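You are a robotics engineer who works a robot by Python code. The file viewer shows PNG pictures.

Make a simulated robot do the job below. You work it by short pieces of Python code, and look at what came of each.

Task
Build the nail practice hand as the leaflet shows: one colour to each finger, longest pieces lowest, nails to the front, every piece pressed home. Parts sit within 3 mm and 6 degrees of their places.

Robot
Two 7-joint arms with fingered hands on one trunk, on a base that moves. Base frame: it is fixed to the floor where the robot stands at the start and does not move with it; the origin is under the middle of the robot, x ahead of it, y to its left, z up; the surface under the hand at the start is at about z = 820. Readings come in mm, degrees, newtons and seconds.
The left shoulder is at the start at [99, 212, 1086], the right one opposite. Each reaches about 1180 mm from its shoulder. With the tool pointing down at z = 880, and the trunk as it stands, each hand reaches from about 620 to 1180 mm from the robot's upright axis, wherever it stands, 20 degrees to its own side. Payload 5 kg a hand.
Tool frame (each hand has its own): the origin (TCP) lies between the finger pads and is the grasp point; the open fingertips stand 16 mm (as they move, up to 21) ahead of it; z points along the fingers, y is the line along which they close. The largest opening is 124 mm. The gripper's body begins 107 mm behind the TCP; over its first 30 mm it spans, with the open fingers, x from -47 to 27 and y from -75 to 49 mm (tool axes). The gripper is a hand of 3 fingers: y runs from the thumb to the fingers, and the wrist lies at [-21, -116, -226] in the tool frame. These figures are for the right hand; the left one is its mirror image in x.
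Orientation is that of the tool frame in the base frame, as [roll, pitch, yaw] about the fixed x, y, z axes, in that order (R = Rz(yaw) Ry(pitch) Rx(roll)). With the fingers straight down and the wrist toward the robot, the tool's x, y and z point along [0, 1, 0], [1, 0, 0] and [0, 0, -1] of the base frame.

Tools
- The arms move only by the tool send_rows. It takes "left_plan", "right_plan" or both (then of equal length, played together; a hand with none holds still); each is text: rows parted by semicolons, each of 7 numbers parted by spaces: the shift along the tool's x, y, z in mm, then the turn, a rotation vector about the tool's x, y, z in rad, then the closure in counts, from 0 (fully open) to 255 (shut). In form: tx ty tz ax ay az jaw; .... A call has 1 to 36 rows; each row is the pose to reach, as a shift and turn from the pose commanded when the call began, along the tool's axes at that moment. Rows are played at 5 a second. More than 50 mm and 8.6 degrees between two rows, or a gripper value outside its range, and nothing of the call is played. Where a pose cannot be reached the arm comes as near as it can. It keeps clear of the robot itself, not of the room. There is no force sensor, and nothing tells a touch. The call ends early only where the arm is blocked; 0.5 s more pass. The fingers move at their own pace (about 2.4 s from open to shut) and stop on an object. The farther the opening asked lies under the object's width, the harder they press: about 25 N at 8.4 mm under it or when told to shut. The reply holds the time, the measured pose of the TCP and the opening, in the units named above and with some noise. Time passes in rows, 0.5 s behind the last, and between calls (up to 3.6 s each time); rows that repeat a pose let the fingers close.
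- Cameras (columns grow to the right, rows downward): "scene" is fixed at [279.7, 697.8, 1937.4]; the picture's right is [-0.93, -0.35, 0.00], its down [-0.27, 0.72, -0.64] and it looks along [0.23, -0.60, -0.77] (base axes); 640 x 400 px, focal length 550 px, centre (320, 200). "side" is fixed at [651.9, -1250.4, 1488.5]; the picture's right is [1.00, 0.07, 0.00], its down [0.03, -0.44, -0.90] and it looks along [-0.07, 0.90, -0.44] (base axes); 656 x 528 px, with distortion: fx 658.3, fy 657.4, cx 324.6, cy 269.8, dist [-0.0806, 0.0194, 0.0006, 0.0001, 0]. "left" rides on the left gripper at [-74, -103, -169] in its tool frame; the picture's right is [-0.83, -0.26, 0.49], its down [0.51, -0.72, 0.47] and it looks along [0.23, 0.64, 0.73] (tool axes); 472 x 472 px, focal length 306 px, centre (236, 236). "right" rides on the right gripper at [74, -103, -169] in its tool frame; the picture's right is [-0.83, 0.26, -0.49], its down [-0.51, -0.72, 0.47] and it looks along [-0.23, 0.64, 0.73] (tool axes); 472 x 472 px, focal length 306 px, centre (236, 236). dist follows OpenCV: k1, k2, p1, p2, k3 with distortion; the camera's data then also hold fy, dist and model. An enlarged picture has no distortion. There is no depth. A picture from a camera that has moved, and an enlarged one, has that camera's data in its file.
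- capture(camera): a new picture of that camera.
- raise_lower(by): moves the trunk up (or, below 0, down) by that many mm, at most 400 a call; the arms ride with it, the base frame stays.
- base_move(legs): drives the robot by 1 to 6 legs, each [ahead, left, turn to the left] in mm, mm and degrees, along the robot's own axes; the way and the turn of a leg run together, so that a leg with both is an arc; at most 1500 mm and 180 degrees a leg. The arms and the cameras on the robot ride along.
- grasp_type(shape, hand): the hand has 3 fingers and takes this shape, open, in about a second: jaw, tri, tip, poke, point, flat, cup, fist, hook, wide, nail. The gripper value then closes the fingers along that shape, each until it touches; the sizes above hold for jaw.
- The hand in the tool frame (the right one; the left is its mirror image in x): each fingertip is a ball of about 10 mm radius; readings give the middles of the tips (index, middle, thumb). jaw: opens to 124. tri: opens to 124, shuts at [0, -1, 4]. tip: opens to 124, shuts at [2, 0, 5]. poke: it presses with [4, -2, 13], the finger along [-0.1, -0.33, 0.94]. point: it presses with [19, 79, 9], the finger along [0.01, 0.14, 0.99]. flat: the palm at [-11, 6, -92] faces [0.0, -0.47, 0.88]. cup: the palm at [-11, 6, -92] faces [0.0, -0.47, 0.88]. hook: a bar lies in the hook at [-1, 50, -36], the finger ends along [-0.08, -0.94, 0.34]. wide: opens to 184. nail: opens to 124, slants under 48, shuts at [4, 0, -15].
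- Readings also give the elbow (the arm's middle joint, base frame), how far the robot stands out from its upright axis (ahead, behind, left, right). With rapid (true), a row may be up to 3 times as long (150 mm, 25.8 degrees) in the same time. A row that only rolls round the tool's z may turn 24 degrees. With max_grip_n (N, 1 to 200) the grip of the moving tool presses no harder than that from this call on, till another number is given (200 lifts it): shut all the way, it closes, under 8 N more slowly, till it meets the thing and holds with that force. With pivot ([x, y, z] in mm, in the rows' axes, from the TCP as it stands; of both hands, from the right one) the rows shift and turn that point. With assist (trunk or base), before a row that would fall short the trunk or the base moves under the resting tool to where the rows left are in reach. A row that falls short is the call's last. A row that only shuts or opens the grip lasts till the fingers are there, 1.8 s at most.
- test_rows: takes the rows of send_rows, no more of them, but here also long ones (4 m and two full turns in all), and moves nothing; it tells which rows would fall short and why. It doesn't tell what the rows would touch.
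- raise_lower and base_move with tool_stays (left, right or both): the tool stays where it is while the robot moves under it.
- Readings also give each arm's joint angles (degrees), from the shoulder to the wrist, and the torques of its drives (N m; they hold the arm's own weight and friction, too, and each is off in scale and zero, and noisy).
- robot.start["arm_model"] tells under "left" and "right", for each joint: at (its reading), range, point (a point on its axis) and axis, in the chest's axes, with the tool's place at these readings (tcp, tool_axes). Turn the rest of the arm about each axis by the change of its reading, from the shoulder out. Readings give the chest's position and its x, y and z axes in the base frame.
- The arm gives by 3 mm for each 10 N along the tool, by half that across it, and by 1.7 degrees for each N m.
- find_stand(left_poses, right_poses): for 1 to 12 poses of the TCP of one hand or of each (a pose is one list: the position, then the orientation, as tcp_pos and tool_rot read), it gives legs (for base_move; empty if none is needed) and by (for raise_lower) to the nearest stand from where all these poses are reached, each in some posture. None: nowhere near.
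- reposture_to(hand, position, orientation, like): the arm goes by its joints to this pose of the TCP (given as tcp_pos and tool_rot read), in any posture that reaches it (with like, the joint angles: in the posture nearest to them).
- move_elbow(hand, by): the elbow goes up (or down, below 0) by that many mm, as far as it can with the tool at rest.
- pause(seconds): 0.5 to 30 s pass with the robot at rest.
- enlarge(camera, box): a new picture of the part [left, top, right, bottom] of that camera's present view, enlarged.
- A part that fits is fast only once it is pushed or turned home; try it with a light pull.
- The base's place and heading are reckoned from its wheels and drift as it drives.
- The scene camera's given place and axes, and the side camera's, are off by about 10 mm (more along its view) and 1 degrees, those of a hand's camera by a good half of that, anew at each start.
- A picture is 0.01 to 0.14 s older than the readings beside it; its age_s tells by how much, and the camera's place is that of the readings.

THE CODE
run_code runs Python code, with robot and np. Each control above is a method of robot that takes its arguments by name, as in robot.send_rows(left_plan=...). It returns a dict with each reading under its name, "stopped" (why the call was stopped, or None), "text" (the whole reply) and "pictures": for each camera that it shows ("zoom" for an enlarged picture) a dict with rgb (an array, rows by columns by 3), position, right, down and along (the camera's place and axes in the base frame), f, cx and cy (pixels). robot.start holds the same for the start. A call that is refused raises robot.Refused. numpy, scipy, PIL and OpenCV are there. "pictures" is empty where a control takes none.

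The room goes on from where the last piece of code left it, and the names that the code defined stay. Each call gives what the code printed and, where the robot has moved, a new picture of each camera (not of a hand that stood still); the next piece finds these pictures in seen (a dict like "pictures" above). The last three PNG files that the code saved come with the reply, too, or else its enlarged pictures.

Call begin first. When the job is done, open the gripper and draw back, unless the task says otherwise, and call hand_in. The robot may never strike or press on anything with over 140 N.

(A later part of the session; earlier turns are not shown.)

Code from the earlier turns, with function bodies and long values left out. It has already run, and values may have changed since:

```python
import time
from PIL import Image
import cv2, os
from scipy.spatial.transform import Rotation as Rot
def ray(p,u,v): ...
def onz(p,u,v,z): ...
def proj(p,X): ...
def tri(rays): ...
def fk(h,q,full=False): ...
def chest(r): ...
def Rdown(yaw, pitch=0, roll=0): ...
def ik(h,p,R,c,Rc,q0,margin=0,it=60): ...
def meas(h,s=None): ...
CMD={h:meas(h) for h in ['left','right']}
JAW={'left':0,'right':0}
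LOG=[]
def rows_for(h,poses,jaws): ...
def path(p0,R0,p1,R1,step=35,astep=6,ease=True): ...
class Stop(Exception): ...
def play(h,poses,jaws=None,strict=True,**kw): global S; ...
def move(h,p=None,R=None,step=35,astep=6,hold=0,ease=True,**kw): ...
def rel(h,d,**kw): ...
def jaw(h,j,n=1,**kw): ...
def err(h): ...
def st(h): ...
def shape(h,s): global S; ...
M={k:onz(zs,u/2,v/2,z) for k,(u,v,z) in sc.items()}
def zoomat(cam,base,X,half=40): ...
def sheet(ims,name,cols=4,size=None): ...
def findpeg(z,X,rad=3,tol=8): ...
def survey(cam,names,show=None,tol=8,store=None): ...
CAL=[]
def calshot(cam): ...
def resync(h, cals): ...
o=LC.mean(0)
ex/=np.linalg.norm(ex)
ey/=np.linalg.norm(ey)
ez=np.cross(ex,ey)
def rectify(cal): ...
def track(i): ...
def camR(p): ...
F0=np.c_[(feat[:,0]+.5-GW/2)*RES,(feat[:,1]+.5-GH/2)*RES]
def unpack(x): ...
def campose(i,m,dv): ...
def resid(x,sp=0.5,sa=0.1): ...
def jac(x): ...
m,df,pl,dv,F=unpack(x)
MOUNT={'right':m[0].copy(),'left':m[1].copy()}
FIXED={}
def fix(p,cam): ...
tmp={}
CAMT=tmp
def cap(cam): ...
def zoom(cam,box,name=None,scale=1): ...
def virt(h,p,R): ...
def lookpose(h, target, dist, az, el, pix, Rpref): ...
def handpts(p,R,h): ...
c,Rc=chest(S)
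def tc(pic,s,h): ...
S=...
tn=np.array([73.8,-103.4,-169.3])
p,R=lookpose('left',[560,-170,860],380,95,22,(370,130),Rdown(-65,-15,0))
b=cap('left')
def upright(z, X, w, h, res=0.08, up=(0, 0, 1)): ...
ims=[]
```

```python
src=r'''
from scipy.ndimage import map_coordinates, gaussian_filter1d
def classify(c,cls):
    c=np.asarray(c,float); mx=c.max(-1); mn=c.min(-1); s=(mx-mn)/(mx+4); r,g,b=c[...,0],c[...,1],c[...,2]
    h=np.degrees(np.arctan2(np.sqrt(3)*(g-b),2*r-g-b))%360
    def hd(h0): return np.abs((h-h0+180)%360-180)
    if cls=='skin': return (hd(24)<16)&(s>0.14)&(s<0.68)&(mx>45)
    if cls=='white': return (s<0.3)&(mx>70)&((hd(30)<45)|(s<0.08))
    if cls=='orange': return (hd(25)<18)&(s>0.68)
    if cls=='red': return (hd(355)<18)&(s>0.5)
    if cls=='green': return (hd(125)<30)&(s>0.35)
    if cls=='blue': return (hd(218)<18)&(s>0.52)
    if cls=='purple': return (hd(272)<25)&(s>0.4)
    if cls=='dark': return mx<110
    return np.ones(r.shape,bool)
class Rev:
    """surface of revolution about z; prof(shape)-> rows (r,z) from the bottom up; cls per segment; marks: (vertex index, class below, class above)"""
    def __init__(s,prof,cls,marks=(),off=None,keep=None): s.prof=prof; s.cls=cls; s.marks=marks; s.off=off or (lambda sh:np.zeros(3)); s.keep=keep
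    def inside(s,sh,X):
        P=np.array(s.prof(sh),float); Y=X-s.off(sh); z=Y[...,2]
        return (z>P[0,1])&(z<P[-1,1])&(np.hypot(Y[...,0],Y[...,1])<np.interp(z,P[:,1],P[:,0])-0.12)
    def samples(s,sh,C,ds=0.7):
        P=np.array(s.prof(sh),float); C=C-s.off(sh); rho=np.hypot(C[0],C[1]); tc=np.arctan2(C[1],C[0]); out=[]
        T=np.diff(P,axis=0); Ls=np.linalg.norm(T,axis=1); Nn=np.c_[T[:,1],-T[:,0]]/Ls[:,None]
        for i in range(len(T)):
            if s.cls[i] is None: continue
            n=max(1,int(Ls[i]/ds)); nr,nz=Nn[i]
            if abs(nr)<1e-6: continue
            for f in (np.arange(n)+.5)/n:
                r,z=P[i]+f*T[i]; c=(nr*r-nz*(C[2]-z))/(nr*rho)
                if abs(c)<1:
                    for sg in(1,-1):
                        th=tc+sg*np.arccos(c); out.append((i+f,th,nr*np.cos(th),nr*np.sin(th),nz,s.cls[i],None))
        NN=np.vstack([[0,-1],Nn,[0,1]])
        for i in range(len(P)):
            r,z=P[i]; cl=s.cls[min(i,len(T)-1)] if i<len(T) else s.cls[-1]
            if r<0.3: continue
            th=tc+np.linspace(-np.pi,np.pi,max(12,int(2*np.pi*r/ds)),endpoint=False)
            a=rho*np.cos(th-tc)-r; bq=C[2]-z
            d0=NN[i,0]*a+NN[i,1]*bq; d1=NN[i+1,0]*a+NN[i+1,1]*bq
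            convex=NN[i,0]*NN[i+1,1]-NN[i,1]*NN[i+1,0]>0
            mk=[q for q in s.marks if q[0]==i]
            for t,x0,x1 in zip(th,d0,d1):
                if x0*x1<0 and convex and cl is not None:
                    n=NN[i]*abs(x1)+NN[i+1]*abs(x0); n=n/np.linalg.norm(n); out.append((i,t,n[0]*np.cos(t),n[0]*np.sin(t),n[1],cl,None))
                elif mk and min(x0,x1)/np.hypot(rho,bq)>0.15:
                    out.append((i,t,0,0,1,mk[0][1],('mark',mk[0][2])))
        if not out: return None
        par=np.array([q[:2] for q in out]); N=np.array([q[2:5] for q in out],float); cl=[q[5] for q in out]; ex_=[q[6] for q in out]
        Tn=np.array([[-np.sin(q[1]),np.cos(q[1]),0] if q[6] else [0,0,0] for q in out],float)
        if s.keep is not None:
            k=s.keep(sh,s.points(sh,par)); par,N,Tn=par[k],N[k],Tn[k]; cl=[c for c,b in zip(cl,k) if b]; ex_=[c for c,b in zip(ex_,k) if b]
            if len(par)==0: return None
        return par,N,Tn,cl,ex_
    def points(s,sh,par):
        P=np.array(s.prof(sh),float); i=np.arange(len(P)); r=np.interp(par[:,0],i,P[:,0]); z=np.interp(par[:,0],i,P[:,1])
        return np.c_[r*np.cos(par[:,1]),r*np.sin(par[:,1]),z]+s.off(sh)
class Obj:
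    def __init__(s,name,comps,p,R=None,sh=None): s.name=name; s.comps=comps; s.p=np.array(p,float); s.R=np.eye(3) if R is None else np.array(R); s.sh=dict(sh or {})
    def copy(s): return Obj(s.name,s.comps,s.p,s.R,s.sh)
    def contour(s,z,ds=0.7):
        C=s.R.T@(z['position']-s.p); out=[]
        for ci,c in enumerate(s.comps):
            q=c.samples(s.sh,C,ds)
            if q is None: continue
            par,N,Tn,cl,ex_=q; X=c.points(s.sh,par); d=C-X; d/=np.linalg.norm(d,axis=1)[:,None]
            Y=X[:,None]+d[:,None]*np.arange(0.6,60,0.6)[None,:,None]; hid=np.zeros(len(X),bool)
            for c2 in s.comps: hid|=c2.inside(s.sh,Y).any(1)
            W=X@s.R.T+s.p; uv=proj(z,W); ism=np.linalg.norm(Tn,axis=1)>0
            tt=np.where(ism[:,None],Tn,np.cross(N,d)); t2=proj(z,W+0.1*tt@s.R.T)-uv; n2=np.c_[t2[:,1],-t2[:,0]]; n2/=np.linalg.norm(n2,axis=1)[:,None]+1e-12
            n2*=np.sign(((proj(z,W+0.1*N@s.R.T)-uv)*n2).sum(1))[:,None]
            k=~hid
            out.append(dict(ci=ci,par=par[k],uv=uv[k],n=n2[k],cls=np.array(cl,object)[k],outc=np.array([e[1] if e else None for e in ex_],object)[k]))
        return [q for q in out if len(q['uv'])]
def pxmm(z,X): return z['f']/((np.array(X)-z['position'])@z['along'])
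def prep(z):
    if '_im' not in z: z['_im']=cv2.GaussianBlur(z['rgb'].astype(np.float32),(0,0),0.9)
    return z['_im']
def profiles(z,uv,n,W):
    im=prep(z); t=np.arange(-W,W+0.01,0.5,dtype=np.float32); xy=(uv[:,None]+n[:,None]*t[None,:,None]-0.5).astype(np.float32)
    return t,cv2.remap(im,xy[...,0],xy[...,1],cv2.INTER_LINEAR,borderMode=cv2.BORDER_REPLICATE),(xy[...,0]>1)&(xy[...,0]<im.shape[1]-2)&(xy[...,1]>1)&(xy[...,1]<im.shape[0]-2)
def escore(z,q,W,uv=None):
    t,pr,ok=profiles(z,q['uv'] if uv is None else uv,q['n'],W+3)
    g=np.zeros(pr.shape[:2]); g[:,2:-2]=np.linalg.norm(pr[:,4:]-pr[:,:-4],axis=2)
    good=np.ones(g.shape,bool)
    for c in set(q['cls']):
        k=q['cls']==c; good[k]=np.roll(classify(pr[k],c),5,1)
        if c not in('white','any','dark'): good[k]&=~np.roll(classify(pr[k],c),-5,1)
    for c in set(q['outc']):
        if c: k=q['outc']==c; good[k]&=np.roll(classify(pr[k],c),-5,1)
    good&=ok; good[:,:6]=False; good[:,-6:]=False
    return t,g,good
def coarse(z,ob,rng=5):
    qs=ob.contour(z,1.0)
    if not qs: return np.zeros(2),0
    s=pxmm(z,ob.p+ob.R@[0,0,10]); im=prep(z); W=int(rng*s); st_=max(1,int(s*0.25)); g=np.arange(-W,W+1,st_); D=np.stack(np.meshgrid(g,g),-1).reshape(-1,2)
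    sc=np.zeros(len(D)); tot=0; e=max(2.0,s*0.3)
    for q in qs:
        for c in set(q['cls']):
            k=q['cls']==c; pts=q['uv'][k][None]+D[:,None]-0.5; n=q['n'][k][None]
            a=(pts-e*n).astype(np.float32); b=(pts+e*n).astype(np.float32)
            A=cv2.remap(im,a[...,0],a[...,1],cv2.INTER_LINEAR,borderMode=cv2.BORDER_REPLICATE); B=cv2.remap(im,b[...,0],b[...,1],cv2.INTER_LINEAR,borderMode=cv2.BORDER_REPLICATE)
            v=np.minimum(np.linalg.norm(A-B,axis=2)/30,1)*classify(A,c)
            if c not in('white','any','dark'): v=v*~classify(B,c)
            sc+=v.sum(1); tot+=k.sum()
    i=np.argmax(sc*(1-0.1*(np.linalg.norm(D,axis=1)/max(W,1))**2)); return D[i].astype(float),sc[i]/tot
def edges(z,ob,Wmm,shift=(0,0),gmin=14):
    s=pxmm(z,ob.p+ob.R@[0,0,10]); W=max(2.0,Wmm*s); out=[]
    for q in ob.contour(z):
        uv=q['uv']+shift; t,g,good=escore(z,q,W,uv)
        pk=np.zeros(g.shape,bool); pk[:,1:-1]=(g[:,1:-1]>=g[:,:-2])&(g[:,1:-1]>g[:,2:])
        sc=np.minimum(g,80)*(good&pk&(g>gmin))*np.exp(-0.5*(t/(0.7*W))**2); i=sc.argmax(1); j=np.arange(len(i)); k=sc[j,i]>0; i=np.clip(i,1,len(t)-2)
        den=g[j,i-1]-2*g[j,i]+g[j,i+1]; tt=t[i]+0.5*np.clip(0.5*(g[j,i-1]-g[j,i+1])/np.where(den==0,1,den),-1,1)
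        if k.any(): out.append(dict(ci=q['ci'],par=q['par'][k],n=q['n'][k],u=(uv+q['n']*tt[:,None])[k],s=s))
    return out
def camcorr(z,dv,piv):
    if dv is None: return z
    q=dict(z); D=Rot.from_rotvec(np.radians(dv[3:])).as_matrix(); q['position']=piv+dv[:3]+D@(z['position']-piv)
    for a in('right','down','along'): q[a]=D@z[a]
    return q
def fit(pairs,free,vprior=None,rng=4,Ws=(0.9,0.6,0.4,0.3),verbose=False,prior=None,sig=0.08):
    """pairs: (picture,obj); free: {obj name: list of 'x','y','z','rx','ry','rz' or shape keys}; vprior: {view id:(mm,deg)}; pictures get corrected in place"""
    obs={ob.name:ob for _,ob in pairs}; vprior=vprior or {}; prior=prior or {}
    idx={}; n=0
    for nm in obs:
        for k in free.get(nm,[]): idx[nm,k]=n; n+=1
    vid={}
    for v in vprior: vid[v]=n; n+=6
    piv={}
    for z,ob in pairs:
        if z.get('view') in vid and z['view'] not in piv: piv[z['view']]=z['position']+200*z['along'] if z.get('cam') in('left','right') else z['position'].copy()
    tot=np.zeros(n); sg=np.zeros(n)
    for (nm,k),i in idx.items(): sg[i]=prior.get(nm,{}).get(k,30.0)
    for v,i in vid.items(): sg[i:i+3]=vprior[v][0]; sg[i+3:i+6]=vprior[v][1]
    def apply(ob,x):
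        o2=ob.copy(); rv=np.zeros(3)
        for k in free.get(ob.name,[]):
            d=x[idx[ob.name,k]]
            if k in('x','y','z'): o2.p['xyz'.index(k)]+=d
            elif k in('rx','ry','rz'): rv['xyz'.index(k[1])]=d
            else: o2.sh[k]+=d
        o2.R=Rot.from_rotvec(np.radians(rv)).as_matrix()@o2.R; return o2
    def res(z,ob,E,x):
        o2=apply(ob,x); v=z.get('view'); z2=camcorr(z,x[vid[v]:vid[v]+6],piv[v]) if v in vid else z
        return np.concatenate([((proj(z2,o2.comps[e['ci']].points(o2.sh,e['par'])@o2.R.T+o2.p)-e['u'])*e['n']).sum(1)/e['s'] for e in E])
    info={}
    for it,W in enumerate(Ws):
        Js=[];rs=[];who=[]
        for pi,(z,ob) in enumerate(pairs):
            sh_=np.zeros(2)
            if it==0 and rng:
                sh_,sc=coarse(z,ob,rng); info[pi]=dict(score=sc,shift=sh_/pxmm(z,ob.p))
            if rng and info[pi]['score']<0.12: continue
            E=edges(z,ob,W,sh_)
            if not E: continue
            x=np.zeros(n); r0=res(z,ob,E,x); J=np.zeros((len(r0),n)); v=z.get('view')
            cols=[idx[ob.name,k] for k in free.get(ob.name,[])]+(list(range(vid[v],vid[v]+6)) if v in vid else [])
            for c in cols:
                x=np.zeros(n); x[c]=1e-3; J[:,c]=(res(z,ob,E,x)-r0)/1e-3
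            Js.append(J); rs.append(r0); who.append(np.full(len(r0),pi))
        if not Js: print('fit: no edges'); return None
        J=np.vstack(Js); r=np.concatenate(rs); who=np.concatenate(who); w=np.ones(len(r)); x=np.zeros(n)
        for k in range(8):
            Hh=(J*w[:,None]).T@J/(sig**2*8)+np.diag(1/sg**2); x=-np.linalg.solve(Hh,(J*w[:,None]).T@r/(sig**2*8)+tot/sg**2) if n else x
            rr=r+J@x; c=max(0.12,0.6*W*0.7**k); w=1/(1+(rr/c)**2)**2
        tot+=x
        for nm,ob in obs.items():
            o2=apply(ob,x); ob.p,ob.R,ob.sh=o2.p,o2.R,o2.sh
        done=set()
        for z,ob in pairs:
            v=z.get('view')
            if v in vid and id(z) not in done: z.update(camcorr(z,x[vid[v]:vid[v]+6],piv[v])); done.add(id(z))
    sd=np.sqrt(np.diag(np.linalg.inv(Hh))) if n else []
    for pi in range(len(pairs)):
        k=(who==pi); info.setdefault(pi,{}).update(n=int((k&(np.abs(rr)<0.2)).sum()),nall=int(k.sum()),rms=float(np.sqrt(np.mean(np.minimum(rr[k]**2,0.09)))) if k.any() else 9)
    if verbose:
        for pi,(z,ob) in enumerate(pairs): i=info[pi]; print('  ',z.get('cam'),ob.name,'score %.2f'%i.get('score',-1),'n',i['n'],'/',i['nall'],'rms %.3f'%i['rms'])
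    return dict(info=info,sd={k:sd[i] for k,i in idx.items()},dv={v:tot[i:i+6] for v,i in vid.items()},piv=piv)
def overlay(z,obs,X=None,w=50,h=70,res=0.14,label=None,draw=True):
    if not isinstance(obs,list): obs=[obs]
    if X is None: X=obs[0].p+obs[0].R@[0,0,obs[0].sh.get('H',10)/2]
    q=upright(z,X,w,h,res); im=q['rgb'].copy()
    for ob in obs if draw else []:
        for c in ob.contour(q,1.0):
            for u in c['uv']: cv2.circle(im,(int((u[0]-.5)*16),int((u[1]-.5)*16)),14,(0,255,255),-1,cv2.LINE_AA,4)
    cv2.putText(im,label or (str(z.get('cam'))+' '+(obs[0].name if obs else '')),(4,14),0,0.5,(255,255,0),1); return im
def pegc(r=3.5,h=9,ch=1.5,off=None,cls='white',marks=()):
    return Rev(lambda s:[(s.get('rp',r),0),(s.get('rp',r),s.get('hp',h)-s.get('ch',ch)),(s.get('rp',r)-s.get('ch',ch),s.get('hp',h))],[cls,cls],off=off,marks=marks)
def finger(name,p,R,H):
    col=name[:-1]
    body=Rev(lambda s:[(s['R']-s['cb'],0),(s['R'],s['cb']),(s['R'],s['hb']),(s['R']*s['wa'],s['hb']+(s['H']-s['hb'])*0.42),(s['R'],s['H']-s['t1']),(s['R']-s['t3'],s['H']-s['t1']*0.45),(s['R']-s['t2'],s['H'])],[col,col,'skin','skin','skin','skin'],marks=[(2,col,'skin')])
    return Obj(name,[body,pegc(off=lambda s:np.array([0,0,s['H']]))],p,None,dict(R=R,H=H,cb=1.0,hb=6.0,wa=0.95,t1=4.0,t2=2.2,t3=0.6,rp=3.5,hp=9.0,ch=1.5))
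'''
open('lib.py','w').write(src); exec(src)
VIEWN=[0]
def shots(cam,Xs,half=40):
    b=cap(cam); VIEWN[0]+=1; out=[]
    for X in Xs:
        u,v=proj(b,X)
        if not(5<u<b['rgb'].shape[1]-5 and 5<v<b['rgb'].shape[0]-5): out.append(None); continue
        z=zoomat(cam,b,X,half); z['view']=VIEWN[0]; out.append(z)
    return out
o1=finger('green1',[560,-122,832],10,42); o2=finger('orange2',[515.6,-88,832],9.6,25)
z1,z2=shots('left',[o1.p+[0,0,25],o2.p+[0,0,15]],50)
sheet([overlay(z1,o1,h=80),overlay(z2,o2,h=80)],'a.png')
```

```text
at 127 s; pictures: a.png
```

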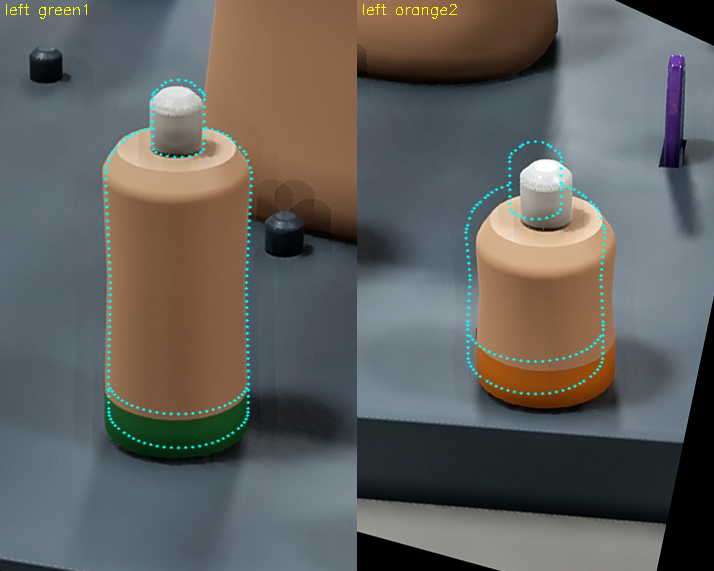

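```python
NAMES=['pT','pM','pP','orange1','red1','blue2','purple2','blue1','purple1','green2','wB','green1','orange2','red3','blue3','orange3','green3','purple3','redN','orangeN','blueN','greenN','purpleN']
def ctr(k):
    X=M[k].copy()
    if k[-1] in '12': X[2]=(X[2]+838)/2
    if k in('wB',): X=(M['wB']+M['wS'])/2
    return X
SURV=[]
def surveyall(cam,names=NAMES):
    b=cap(cam); VIEWN[0]+=1; d={}
    for k in names:
        X=ctr(k); u,v=proj(b,X); H,W=b['rgb'].shape[:2]
        if not(8<u<W-8 and 8<v<H-8): continue
        if cam in('left','right'):
            g=cv2.GaussianBlur(b['rgb'],(0,0),1)
        half=max(H//12+1,int(34*pxmm(b,X)))
        z=zoomat(cam,b,X,half); z['view']=VIEWN[0]; d[k]=z
    SURV.append(d); print(cam,VIEWN[0],list(d))
t0=time.time()
surveyall('left')
move('left',CMD['left'][0]+[0,30,150])
p,R=lookpose('left',[560,-250,850],400,140,48,(370,200),Rdown(-20,0,0)); print(p,Rot.from_matrix(R).as_euler('xyz',degrees=True)); print(handpts(p,R,'left'))
print(time.time()-t0)
```

```text
left 2 ['pT', 'pM', 'pP', 'orange1', 'red1', 'blue2', 'purple2', 'blue1', 'purple1', 'green2', 'wB', 'green1', 'orange2', 'red3', 'blue3', 'orange3', 'green3', 'purple3', 'redN', 'orangeN', 'blueN', 'greenN', 'purpleN']
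[492.77 -67.53 991.36] [174.63   3.39  68.56]
[[ 493.75  -68.86  976.45]
 [ 427.76  -42.41  984.82]
 [ 557.78  -92.64  997.9 ]
 [ 377.89   13.73 1203.9 ]
 [ 359.03  -84.28 1154.08]
 [ 486.21  -58.63 1090.75]]
18.045865535736084
at 129 s; pictures: scene, left, side, 259_zoom.png, 260_zoom.png, 261_zoom.png
```

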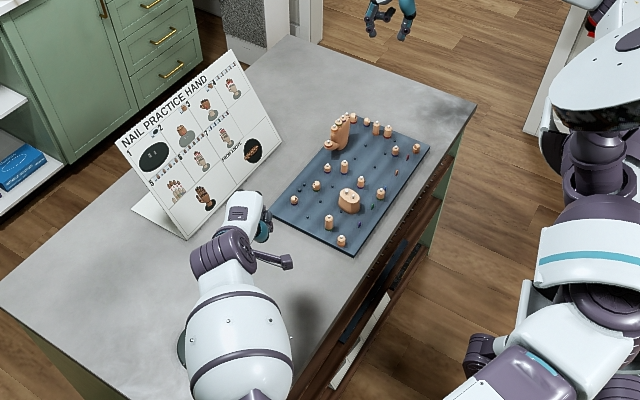

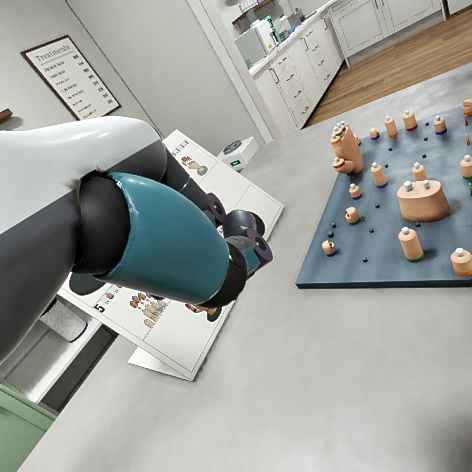

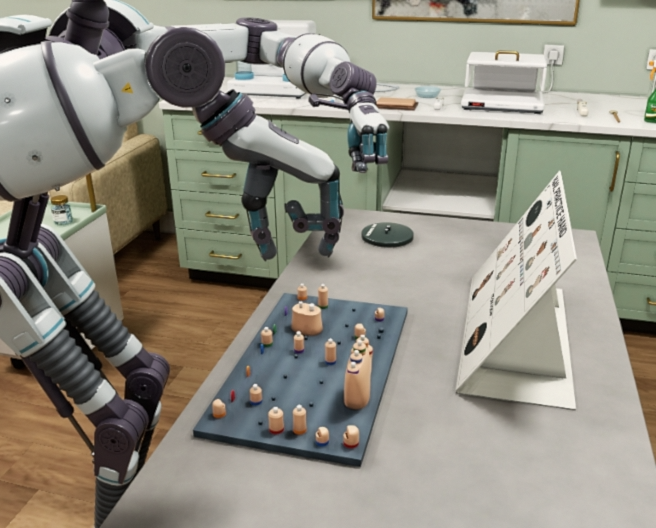

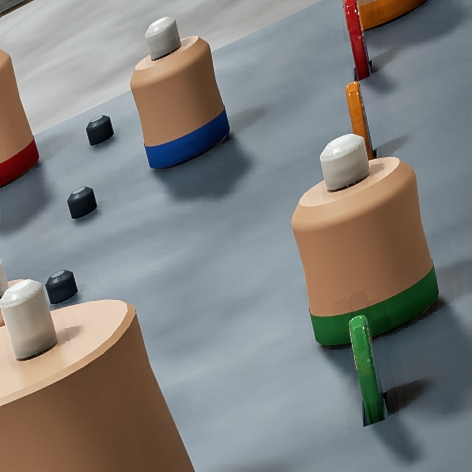

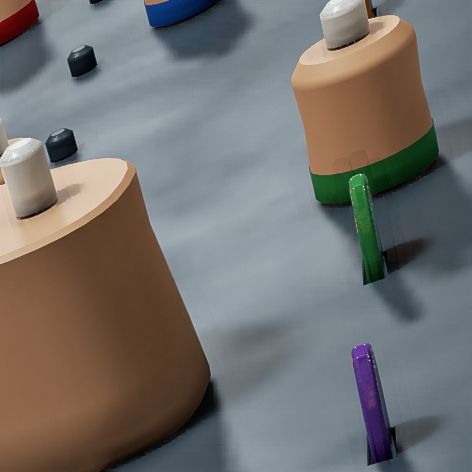

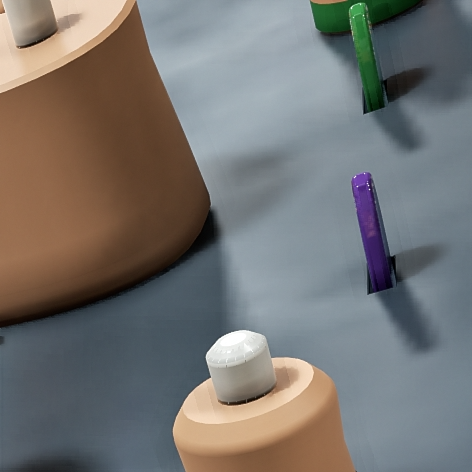

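```python
def tiny(): Image.new('RGB',(8,8)).save('t.png')
move('left',[640,-130,1040],Rdown(-40,-10,0),hold=3); surveyall('left'); im=[cap('left')['rgb']]
move('left',[680,200,1120],Rdown(-40,-10,0)); move('left',[680,480,1150],Rdown(-30,0,0)); st('left')
move('right',[600,-560,1120],Rdown(10),hold=1)
surveyall('scene')
for p,a in [([540,-540,1000],(10,-15,0)),([520,-330,1000],(0,-10,0)),([560,-200,1000],(-10,0,0)),([560,-480,1020],(50,0,0))]:
    move('right',p,Rdown(*a),hold=3); st('right'); surveyall('right'); im.append(cap('right')['rgb'])
sheet(im,'a.png',3,400)
```

```text
left 3 ['pT', 'pM', 'pP', 'purple2', 'blue1', 'green1', 'red3', 'green3', 'purple3']
left at [ 679.3  480.5 1149.7] [179.7, 0.0, 60.0] err [-0.7  0.5 -0.3] [-0.15 -0.26  0.  ] w 0.0 tips [[-7.5, -6.0, -69.4], [14.4, -8.9, -70.0], [-26.7, 20.1, -23.4]] q [124.0, 80.8, -92.0, 101.4, 99.9, -61.9, -10.3] chest [40.8, 0.6, 1294.2]
scene 4 ['pT', 'pM', 'pP', 'orange1', 'red1', 'blue2', 'purple2', 'blue1', 'purple1', 'green2', 'wB', 'green1', 'orange2', 'red3', 'blue3', 'orange3', 'green3', 'purple3', 'redN', 'orangeN', 'blueN', 'greenN', 'purpleN']
right at [ 539.6 -540.5 1000.7] [164.9, 0.1, 100.0] err [-0.4 -0.5  0.7] [-0.08 -0.12  0.  ] w 45.4 tips [[0.2, 35.7, 4.8], [-14.1, -4.2, -57.2], [0.2, -35.9, 3.9]] q [140.2, 111.2, -123.0, 123.1, 71.6, -37.5, 7.9] chest [42.1, 0.0, 1293.8]
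right 5 ['pT', 'pM', 'pP', 'orange1', 'red1', 'purple2', 'red3', 'blue3']
right at [ 523.  -342.   999.6] [169.9, -0.1, 90.5] err [  3.  -12.   -0.4] [ 0.1 -0.1  0.5] w 45.4 tips [[0.2, 35.7, 4.8], [-14.1, -4.2, -57.2], [0.2, -35.9, 3.9]] q [133.6, 91.9, -126.1, 143.6, 33.8, -57.2, 68.8] chest [39.8, 0.3, 1295.9]
right 6 ['pT', 'pM', 'pP', 'orange1', 'red1', 'blue2', 'purple2', 'blue1', 'purple1', 'green2', 'wB', 'red3', 'blue3', 'green3', 'purple3', 'blueN']
right at [ 560.3 -212.1  999.8] [179.8, -0.1, 80.8] err [  0.3 -12.1  -0.2] [ 0.07 -0.21  0.8 ] w 45.4 tips [[0.2, 35.7, 4.8], [-14.1, -4.2, -57.2], [0.2, -35.9, 3.9]] q [128.9, 62.1, -117.7, 139.5, 46.1, -75.9, 95.3] chest [41.3, -0.2, 1293.4]
right 7 ['pT', 'pM', 'pP', 'orange1', 'red1', 'purple2', 'blue1', 'purple1', 'wB', 'green1', 'orange2', 'red3', 'blue3', 'green3', 'purple3', 'greenN', 'purpleN']
right at [ 562.7 -491.  1019.1] [179.9, -0.2, 140.5] err [  2.7 -11.   -0.9] [0.2  0.09 0.5 ] w 45.4 tips [[0.2, 35.7, 4.8], [-14.1, -4.2, -57.2], [0.2, -35.9, 3.9]] q [131.5, 92.6, -112.4, 109.6, 111.4, -56.5, -41.2] chest [41.8, -0.1, 1291.1]
right 8 ['pT', 'pM', 'pP', 'orange1', 'red1', 'blue2', 'purple2', 'blue1', 'purple1', 'green2', 'wB', 'green1', 'orange2', 'red3', 'blue3', 'orange3', 'green3', 'purple3', 'redN', 'orangeN', 'blueN', 'greenN', 'purpleN']
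at 147 s; pictures: scene, right, left, side, a.png
```

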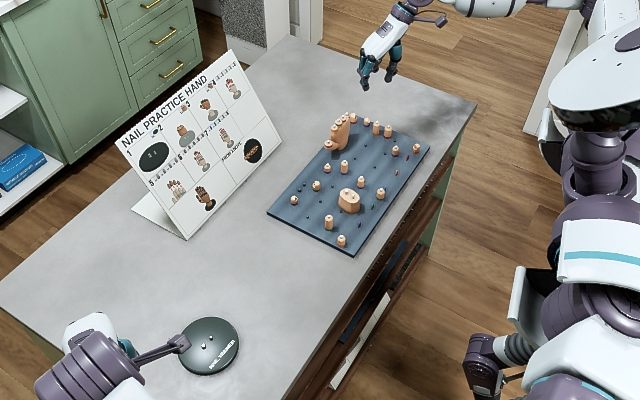

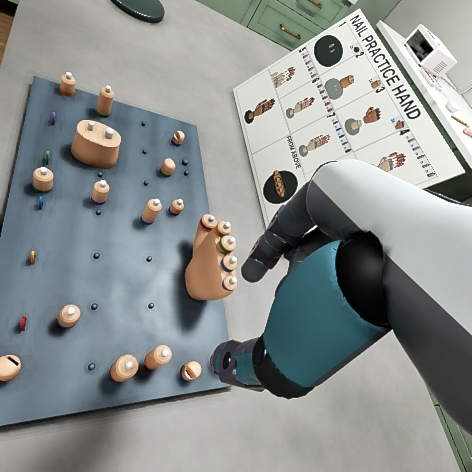

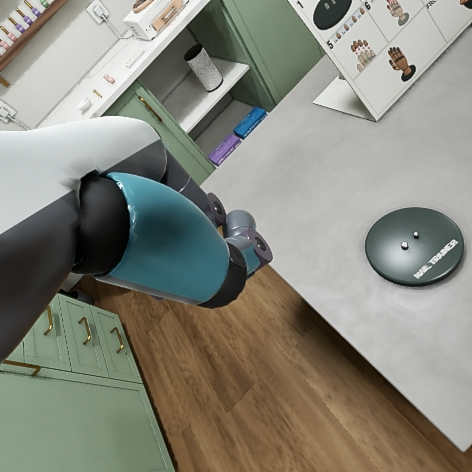

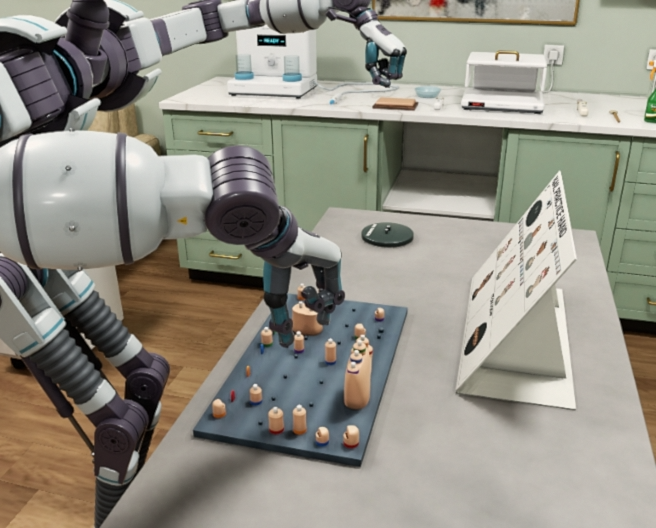

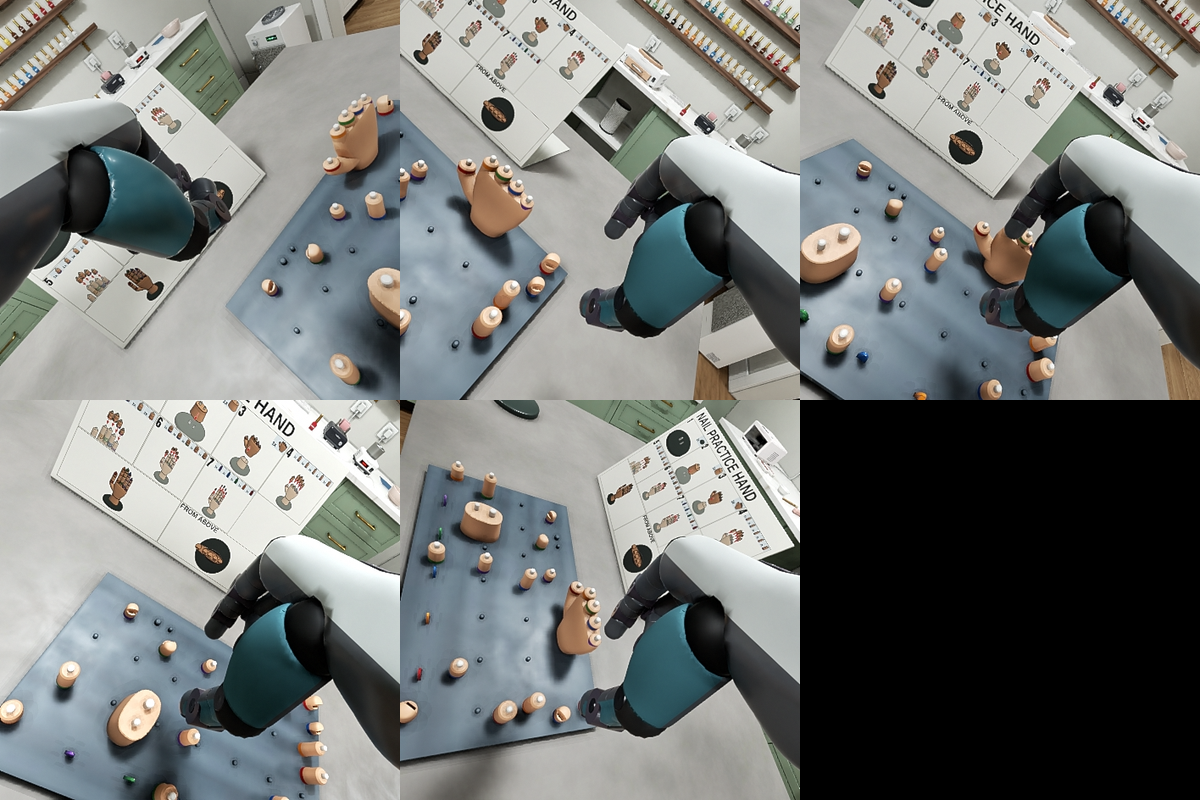

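```python
print(LOG[-3]['text']); print(LOG[-3].keys()); print(LOG[-2].keys())
```

```text
time_s: 141.8
left_tcp_pos: [679.3, 480.0, 1149.8]
left_tool_rot: [-180.0, -0.1, 60.0]
left_grip_width: 0.0
left_shape: fist
left_fingertips: [[-7.5, -6.0, -69.4], [14.4, -8.9, -70.0], [-26.7, 20.1, -23.4]]
left_joint angles: [124.6, 80.8, -93.1, 101.5, 99.8, -61.6, -10.2]
left_joint torques: [16.15, -7.02, 16.46, -0.8, 0.68, 1.22, -0.06]
left_elbow: [171.7, 676.4, 1309.9]
right_tcp_pos: [523.0, -342.0, 999.6]
right_tool_rot: [169.9, -0.1, 90.5]
right_grip_width: 45.4
right_shape: tip
right_fingertips: [[0.2, 35.7, 4.8], [-14.1, -4.2, -57.2], [0.2, -35.9, 3.9]]
right_joint angles: [133.6, 91.9, -126.1, 143.6, 33.8, -57.2, 68.8]
right_joint torques: [16.2, -10.7, 17.5, 1.98, -0.74, 1.09, 0.21]
right_elbow: [79.0, -693.4, 1272.9]
right hand out of reach, approached as far as the arm can: row 9 (row 9: joint 4 at its end (1 is at the shoulder); short by 12.0 mm and 1.0 degrees)
right joints allow a turn about the tool's z of: [0.0, -240.0]
trunk travel left (down, up): [-475.0, 88.0]
robot x, y, heading: [4.2, -0.1, -0.1]
stands out: [740.0, 260.0, 753.0, 773.0]
chest position: [39.8, 0.3, 1295.9]
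chest axes: [[0.9237, -0.0001, -0.3832], [0.0001, 1.0, 0.0001], [0.3832, -0.0001, 0.9237]]
dict_keys(['stopped', 'text', 'time_s', 'left_tcp_pos', 'left_tool_rot', 'left_grip_width', 'left_shape', 'left_fingertips', 'left_joint angles', 'left_joint torques', 'left_elbow', 'right_tcp_pos', 'right_tool_rot', 'right_grip_width', 'right_shape', 'right_fingertips', 'right_joint angles', 'right_joint torques', 'right_elbow', 'right hand out of reach, approached as far as the arm can', "right joints allow a turn about the tool's z of", 'trunk travel left (down, up)', 'robot x, y, heading', 'stands out', 'chest position', 'chest axes'])
dict_keys(['stopped', 'text', 'time_s', 'left_tcp_pos', 'left_tool_rot', 'left_grip_width', 'left_shape', 'left_fingertips', 'left_joint angles', 'left_joint torques', 'left_elbow', 'right_tcp_pos', 'right_tool_rot', 'right_grip_width', 'right_shape', 'right_fingertips', 'right_joint angles', 'right_joint torques', 'right_elbow', "right joints allow a turn about the tool's z of", 'trunk travel left (down, up)', 'robot x, y, heading', 'stands out', 'chest position', 'chest axes'])
at 147 s; pictures: none, as the robot has not moved
```

```python
NSYNC={'left':10,'right':0}
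def sync(h):
    NSYNC[h]+=1; g=max(1/NSYNC[h],0.12); p,R=meas(h); p0,R0=CMD[h]
    CMD[h]=(p0+g*(p-p0),Rot.from_rotvec(g*Rot.from_matrix(R@R0.T).as_rotvec()).as_matrix()@R0)
KNOWN=set(LOG[-2].keys())|{'pictures',"left joints allow a turn about the tool's z of"}
def play(h,poses,jaws=None,strict=True,**kw):
    global S
    if jaws is None: jaws=[JAW[h]]*len(poses)
    for i in range(0,len(poses),36):
        ps=poses[i:i+36]; js=jaws[i:i+36]
        S=robot.send_rows(**{h+'_plan':rows_for(h,ps,js)},**kw)
        CMD[h]=ps[-1]; JAW[h]=js[-1]; LOG.append({k:v for k,v in S.items() if k not in('pictures',)})
        new=[k for k in S if k not in KNOWN]
        for k in new: print('NOTE',k,':',S[k])
        if S['stopped'] or any('out of reach' in k for k in new):
            print('STOPPED',S['stopped']); CMD[h]=meas(h); NSYNC[h]=1
            if strict: raise Stop(str(S['stopped']))
            break
    return S
def go(h,p=None,R=None,**kw):
    kw.setdefault('hold',1); move(h,p,R,**kw); sync(h)
sync('right')
go('right',[620,-480,1150],Rdown(30)); st('right')
surveyall('side')
dims={'orange1':(9.6,38),'red1':(11,33),'blue2':(9.6,25),'purple2':(8.7,19),'blue1':(9.6,39),'purple1':(8.7,30),'green2':(10,26),'green1':(10,42),'orange2':(9.6,24)}
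OB={k:finger(k,[M[k][0],M[k][1],830],*dims[k]) for k in dims}
pairs=[(d[k],OB[k]) for d in SURV for k in dims if k in d and d[k]['cam'] in('left','right')]
t0=time.time()
vp={z['view']:(0.6,0.06) for z,_ in pairs}
res=fit(pairs,{k:['x','y','z','H','R'] for k in dims},vp,rng=5,verbose=True)
print(time.time()-t0)
for k in dims: print(k,OB[k].p,OB[k].sh['R'],OB[k].sh['H'])
print(res['dv'])
sheet([overlay(z,ob,w=36,h=60,res=0.22) for z,ob in pairs],'a.png',10)
```

```text
right at [ 622.  -479.4 1150.2] [179.7, 0.0, 120.0] err [1.  0.3 0.1] [ 0.08 -0.13  0.  ] w 45.4 tips [[0.2, 35.7, 4.8], [-14.1, -4.2, -57.2], [0.2, -35.9, 3.9]] q [134.7, 87.6, -100.8, 109.6, 99.8, -62.9, -8.7] chest [41.8, -0.2, 1291.1]
side 9 ['pT', 'pM', 'pP', 'orange1', 'red1', 'blue2', 'purple2', 'blue1', 'purple1', 'green2', 'wB', 'green1', 'orange2', 'red3', 'blue3', 'orange3', 'green3', 'purple3', 'redN', 'orangeN', 'blueN', 'greenN', 'purpleN']
   left orange1 score 0.93 n 198 / 236 rms 0.143
   left red1 score 0.92 n 191 / 232 rms 0.142
   left blue2 score 0.81 n 161 / 183 rms 0.132
   left purple2 score 0.70 n 116 / 147 rms 0.146
   left blue1 score 0.86 n 212 / 232 rms 0.112
   left purple1 score 0.26 n 45 / 49 rms 0.113
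   left green2 score 0.63 n 97 / 140 rms 0.168
   left green1 score 0.59 n 137 / 173 rms 0.141
   left orange2 score 0.47 n 125 / 144 rms 0.114
   left purple2 score 0.56 n 114 / 151 rms 0.156
   left blue1 score 0.79 n 191 / 212 rms 0.113
   left green1 score 0.33 n 150 / 172 rms 0.115
   right orange1 score 0.76 n 194 / 228 rms 0.127
   right red1 score 0.71 n 192 / 218 rms 0.116
   right purple2 score 0.37 n 77 / 103 rms 0.154
   right orange1 score 0.47 n 115 / 137 rms 0.129
   right red1 score 0.63 n 190 / 215 rms 0.114
   right blue2 score 0.61 n 120 / 136 rms 0.122
   right purple2 score 0.62 n 111 / 157 rms 0.172
   right blue1 score 0.77 n 183 / 211 rms 0.131
   right purple1 score 0.49 n 168 / 206 rms 0.142
   right green2 score 0.22 n 89 / 119 rms 0.161
   right orange1 score 0.68 n 184 / 206 rms 0.116
   right red1 score 0.71 n 182 / 206 rms 0.118
   right purple2 score 0.61 n 121 / 162 rms 0.163
   right blue1 score 0.02 n 0 / 0 rms 9.000
   right purple1 score 0.55 n 169 / 205 rms 0.133
   right green1 score 0.14 n 155 / 184 rms 0.145
   right orange2 score 0.19 n 9 / 15 rms 0.187
   right orange1 score 0.36 n 179 / 229 rms 0.147
   right red1 score 0.62 n 167 / 199 rms 0.138
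   right blue2 score 0.31 n 137 / 173 rms 0.149
   right purple2 score 0.26 n 80 / 110 rms 0.168
   right blue1 score 0.32 n 159 / 210 rms 0.161
   right purple1 score 0.30 n 138 / 167 rms 0.134
   right green2 score 0.27 n 96 / 122 rms 0.142
   right green1 score 0.37 n 93 / 149 rms 0.185
   right orange2 score 0.20 n 8 / 32 rms 0.255
15.593547582626343
orange1 [ 551.52 -491.55  836.1 ] 9.573482395711446 38.094664518767225
red1 [ 516.24 -491.94  836.05] 10.96388406264271 33.15755219128569
blue2 [ 474.83 -427.18  835.92] 9.275098054465975 25.192906250533472
purple2 [ 629.82 -296.77  835.83] 8.83718057775188 19.4219192597894
blue1 [ 585.97 -309.39  835.76] 9.266755138890298 39.14649680515107
purple1 [ 527.55 -277.07  835.66] 8.780983029370631 31.167168829736944
green2 [ 466.99 -258.84  835.66] 10.01970504833152 25.229398615945673
green1 [ 558.75 -115.51  834.89] 10.009344219517393 40.620903065848644
orange2 [513.29 -85.85 831.57] 9.731801287634394 24.632660342928542
{2: array([-0.76,  0.41,  0.64, -0.14,  0.04, -0.06]), 3: array([ 0.86,  1.71,  0.02, -0.01, -0.07,  0.19]), 5: array([-0.68,  0.43,  0.67,  0.08, -0.01, -0.02]), 6: array([ 0.97, -0.71, -0.6 , -0.02, -0.03, -0.07]), 7: array([-0.82, -1.05, -0.6 ,  0.01, -0.03, -0.09]), 8: array([ 0.43, -0.81, -0.14,  0.04, -0.04, -0.02])}
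at 149 s; pictures: scene, right, side, a.png
```

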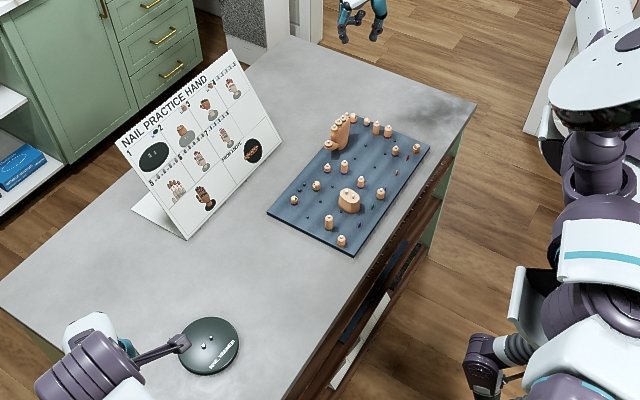

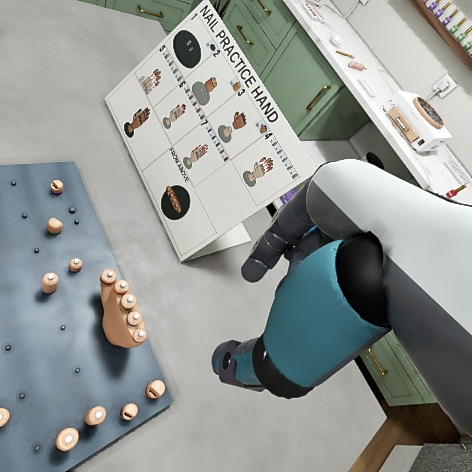

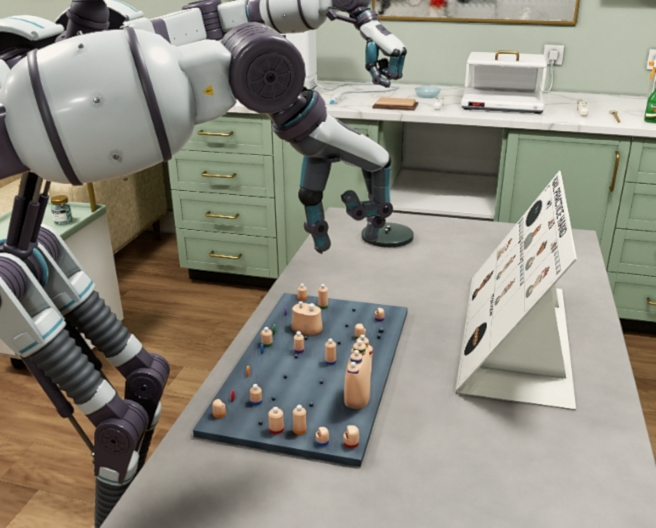

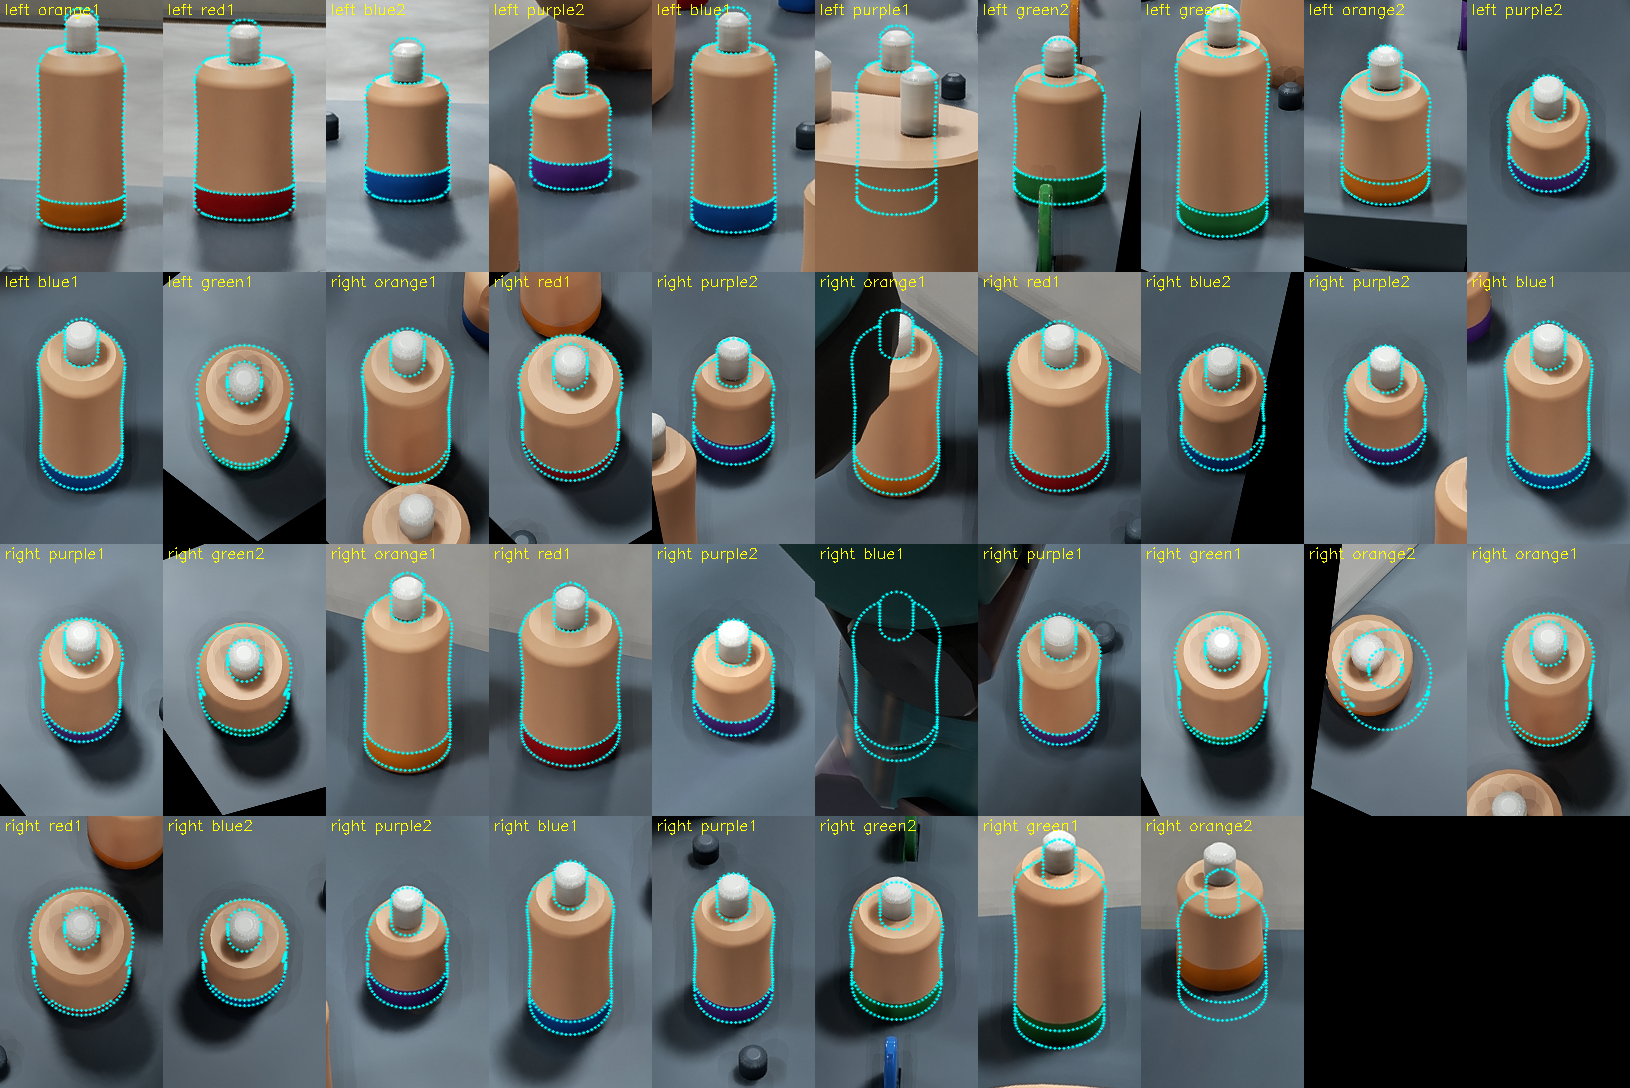

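```python
zz=SURV[0]['orange2']; o_=OB['orange2']; d=o_.p-zz['position']; o_.p=o_.p+d*(835.8-o_.p[2])/d[2]
OB['green1'].sh['H']=42.5; OB['green2'].sh['H']=26.7; OB['orange2'].sh['H']=23.6; OB['blue2'].sh['H']=24.7
for k in dims: OB[k].sh['hp']=8.5; OB[k].sh['H']+=0.3
res=fit(pairs,{k:['x','y','z','H','R'] for k in dims},{v:(0.4,0.05) for v in vp},rng=4)
res=fit(pairs,{k:['x','y','z','H','R','cb','hb','wa','t1','t2','t3','rp','hp','ch'] for k in dims},{v:(0.3,0.04) for v in vp},rng=0,Ws=(0.8,0.6,0.5,0.4,0.3),prior={k:dict(cb=.5,hb=.5,wa=.02,t1=.5,t2=.5,t3=.3,rp=.3,hp=1,ch=.3) for k in dims})
for k in dims: print(k,OB[k].p,{a:round(b,2) for a,b in OB[k].sh.items()})
print(res['dv']); print([(i['n'],round(i['rms'],2)) for i in res['info'].values()])
tiny()
```

```text
orange1 [ 551.61 -492.01  835.78] {'R': np.float64(9.6), 'H': np.float64(37.95), 'cb': np.float64(0.02), 'hb': np.float64(5.94), 'wa': np.float64(0.95), 't1': np.float64(3.84), 't2': np.float64(1.95), 't3': np.float64(0.66), 'rp': np.float64(3.44), 'hp': np.float64(8.08), 'ch': np.float64(1.37)}
red1 [ 516.28 -492.4   834.81] {'R': np.float64(10.98), 'H': np.float64(33.9), 'cb': np.float64(0.89), 'hb': np.float64(6.82), 'wa': np.float64(0.95), 't1': np.float64(3.64), 't2': np.float64(1.94), 't3': np.float64(0.74), 'rp': np.float64(3.43), 'hp': np.float64(8.16), 'ch': np.float64(1.46)}
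blue2 [ 474.83 -427.6   835.71] {'R': np.float64(9.33), 'H': np.float64(24.94), 'cb': np.float64(0.01), 'hb': np.float64(5.85), 'wa': np.float64(0.93), 't1': np.float64(4.06), 't2': np.float64(2.05), 't3': np.float64(0.62), 'rp': np.float64(3.46), 'hp': np.float64(7.99), 'ch': np.float64(1.39)}
purple2 [ 629.99 -296.89  835.78] {'R': np.float64(8.83), 'H': np.float64(19.88), 'cb': np.float64(0.03), 'hb': np.float64(5.83), 'wa': np.float64(0.94), 't1': np.float64(4.07), 't2': np.float64(1.97), 't3': np.float64(0.69), 'rp': np.float64(3.44), 'hp': np.float64(8.1), 'ch': np.float64(1.33)}
blue1 [ 586.09 -309.52  835.51] {'R': np.float64(9.28), 'H': np.float64(39.13), 'cb': np.float64(1.0), 'hb': np.float64(6.0), 'wa': np.float64(0.95), 't1': np.float64(3.64), 't2': np.float64(2.0), 't3': np.float64(0.8), 'rp': np.float64(3.47), 'hp': np.float64(8.02), 'ch': np.float64(1.36)}
purple1 [ 527.59 -277.15  834.89] {'R': np.float64(8.79), 'H': np.float64(31.69), 'cb': np.float64(0.56), 'hb': np.float64(6.44), 'wa': np.float64(0.95), 't1': np.float64(3.74), 't2': np.float64(2.07), 't3': np.float64(0.73), 'rp': np.float64(3.48), 'hp': np.float64(7.97), 'ch': np.float64(1.38)}
green2 [ 466.92 -258.92  835.31] {'R': np.float64(10.04), 'H': np.float64(27.18), 'cb': np.float64(0.22), 'hb': np.float64(6.11), 'wa': np.float64(0.94), 't1': np.float64(3.97), 't2': np.float64(2.08), 't3': np.float64(0.77), 'rp': np.float64(3.44), 'hp': np.float64(8.01), 'ch': np.float64(1.35)}
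green1 [ 558.72 -115.3   835.27] {'R': np.float64(10.0), 'H': np.float64(42.17), 'cb': np.float64(0.18), 'hb': np.float64(6.12), 'wa': np.float64(0.95), 't1': np.float64(3.75), 't2': np.float64(1.98), 't3': np.float64(0.56), 'rp': np.float64(3.42), 'hp': np.float64(8.07), 'ch': np.float64(1.36)}
orange2 [513.49 -81.02 835.13] {'R': np.float64(9.66), 'H': np.float64(24.27), 'cb': np.float64(0.32), 'hb': np.float64(6.26), 'wa': np.float64(0.93), 't1': np.float64(4.36), 't2': np.float64(2.04), 't3': np.float64(0.68), 'rp': np.float64(3.43), 'hp': np.float64(8.12), 'ch': np.float64(1.43)}
{2: array([-0.04,  0.15,  0.16,  0.01,  0.01,  0.01]), 3: array([ 0.01, -0.07, -0.1 , -0.01, -0.02, -0.03]), 5: array([ 0.06, -0.04, -0.12,  0.  ,  0.  , -0.  ]), 6: array([ 0.01, -0.07, -0.02,  0.  ,  0.  ,  0.01]), 7: array([-0.11, -0.05,  0.04,  0.  , -0.03,  0.  ]), 8: array([ 0.08,  0.07,  0.04, -0.03,  0.03, -0.  ])}
[(246, 0.09), (237, 0.09), (191, 0.1), (171, 0.09), (205, 0.07), (57, 0.1), (196, 0.08), (229, 0.07), (200, 0.07), (157, 0.09), (202, 0.07), (218, 0.1), (227, 0.08), (236, 0.08), (150, 0.09), (167, 0.07), (242, 0.08), (151, 0.07), (155, 0.1), (189, 0.09), (196, 0.1), (144, 0.11), (247, 0.08), (248, 0.08), (162, 0.09), (0, 9), (211, 0.07), (208, 0.12), (101, 0.09), (220, 0.1), (182, 0.09), (147, 0.11), (161, 0.1), (197, 0.1), (207, 0.08), (199, 0.09), (216, 0.1), (199, 0.09)]
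at 149 s; pictures: t.png
```

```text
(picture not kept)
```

```python
Hs={'orange1':38,'red1':33,'blue1':39,'purple1':31,'green1':42,'orange2':24,'blue2':25,'purple2':20,'green2':27}
RAD={'orange':9.6,'red':11.0,'blue':9.3,'purple':8.8,'green':10.0}
for k in dims:
    o_=OB[k]; o_.p[2]+=o_.sh['hb']-6; o_.sh.update(R=RAD[k[:-1]],H=Hs[k],cb=0.5,hb=6,wa=0.945,t1=3.9,t2=2.0,t3=0.7,rp=3.45,hp=8.05,ch=1.38)
res=fit(pairs,{k:['x','y','z'] for k in dims},{v:(0.3,0.04) for v in vp},rng=0,Ws=(0.6,0.4,0.3))
for k in dims: print(k,OB[k].p)
# calibrate the fixed cameras on the pieces
for i,cam in [(2,'scene'),(7,'side')]:
    d=SURV[i]; assert d['blue1']['cam']==cam
    ps=[(d[k],OB[k]) for k in dims]; raw=dict(d['blue1']); v=raw['view']
    res=fit(ps,{},{v:(15,1.5)},rng=40,Ws=(1.5,1.0,0.8,0.6,0.5),verbose=True)
    print(cam,res['dv'])
    new=d['blue1']; R0=camR(raw); FIXED[cam]=np.r_[R0.T@(new['position']-raw['position']),np.degrees(Rot.from_matrix(R0.T@camR(new)).as_rotvec())]; print(FIXED[cam])
# carry each view's correction to its other pictures
for d in SURV:
    k0=[k for k in dims if k in d][0]
    for k in d:
        for a in('position','right','down','along'): d[k][a]=d[k0][a]
ims=[]
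for i,k in [(3,'pT'),(3,'pM'),(3,'pP'),(6,'wB'),(3,'red3'),(3,'blue3'),(5,'purple3'),(4,'blueN'),(7,'orange3'),(7,'redN'),(6,'redN'),(5,'greenN')]:
    X=ctr(k)+[0,5,5]; ims.append(overlay(SURV[i][k],[],X,50,50,0.14,label=k))
sheet(ims,'a.png',4)
```

```text
orange1 [ 551.46 -491.59  836.21]
red1 [ 516.19 -491.98  836.17]
blue2 [ 474.8  -427.3   836.06]
purple2 [ 629.72 -296.81  836.13]
blue1 [ 585.9  -309.41  836.04]
purple1 [ 527.48 -277.1   835.94]
green2 [ 466.9  -258.89  835.88]
green1 [ 558.57 -115.47  835.86]
orange2 [513.4  -81.27 835.81]
Traceback (most recent call last):
  File "code29", line 12, in <module>
    res=fit(ps,{},{v:(15,1.5)},rng=40,Ws=(1.5,1.0,0.8,0.6,0.5),verbose=True)
cv2.error: OpenCV(4.12.0) /io/opencv/modules/imgproc/src/imgwarp.cpp:1713: error: (-215:Assertion failed) dst.cols < SHRT_MAX && dst.rows < SHRT_MAX && src.cols < SHRT_MAX && src.rows < SHRT_MAX in function 'remap'
at 149 s; pictures: none, as the robot has not moved
```

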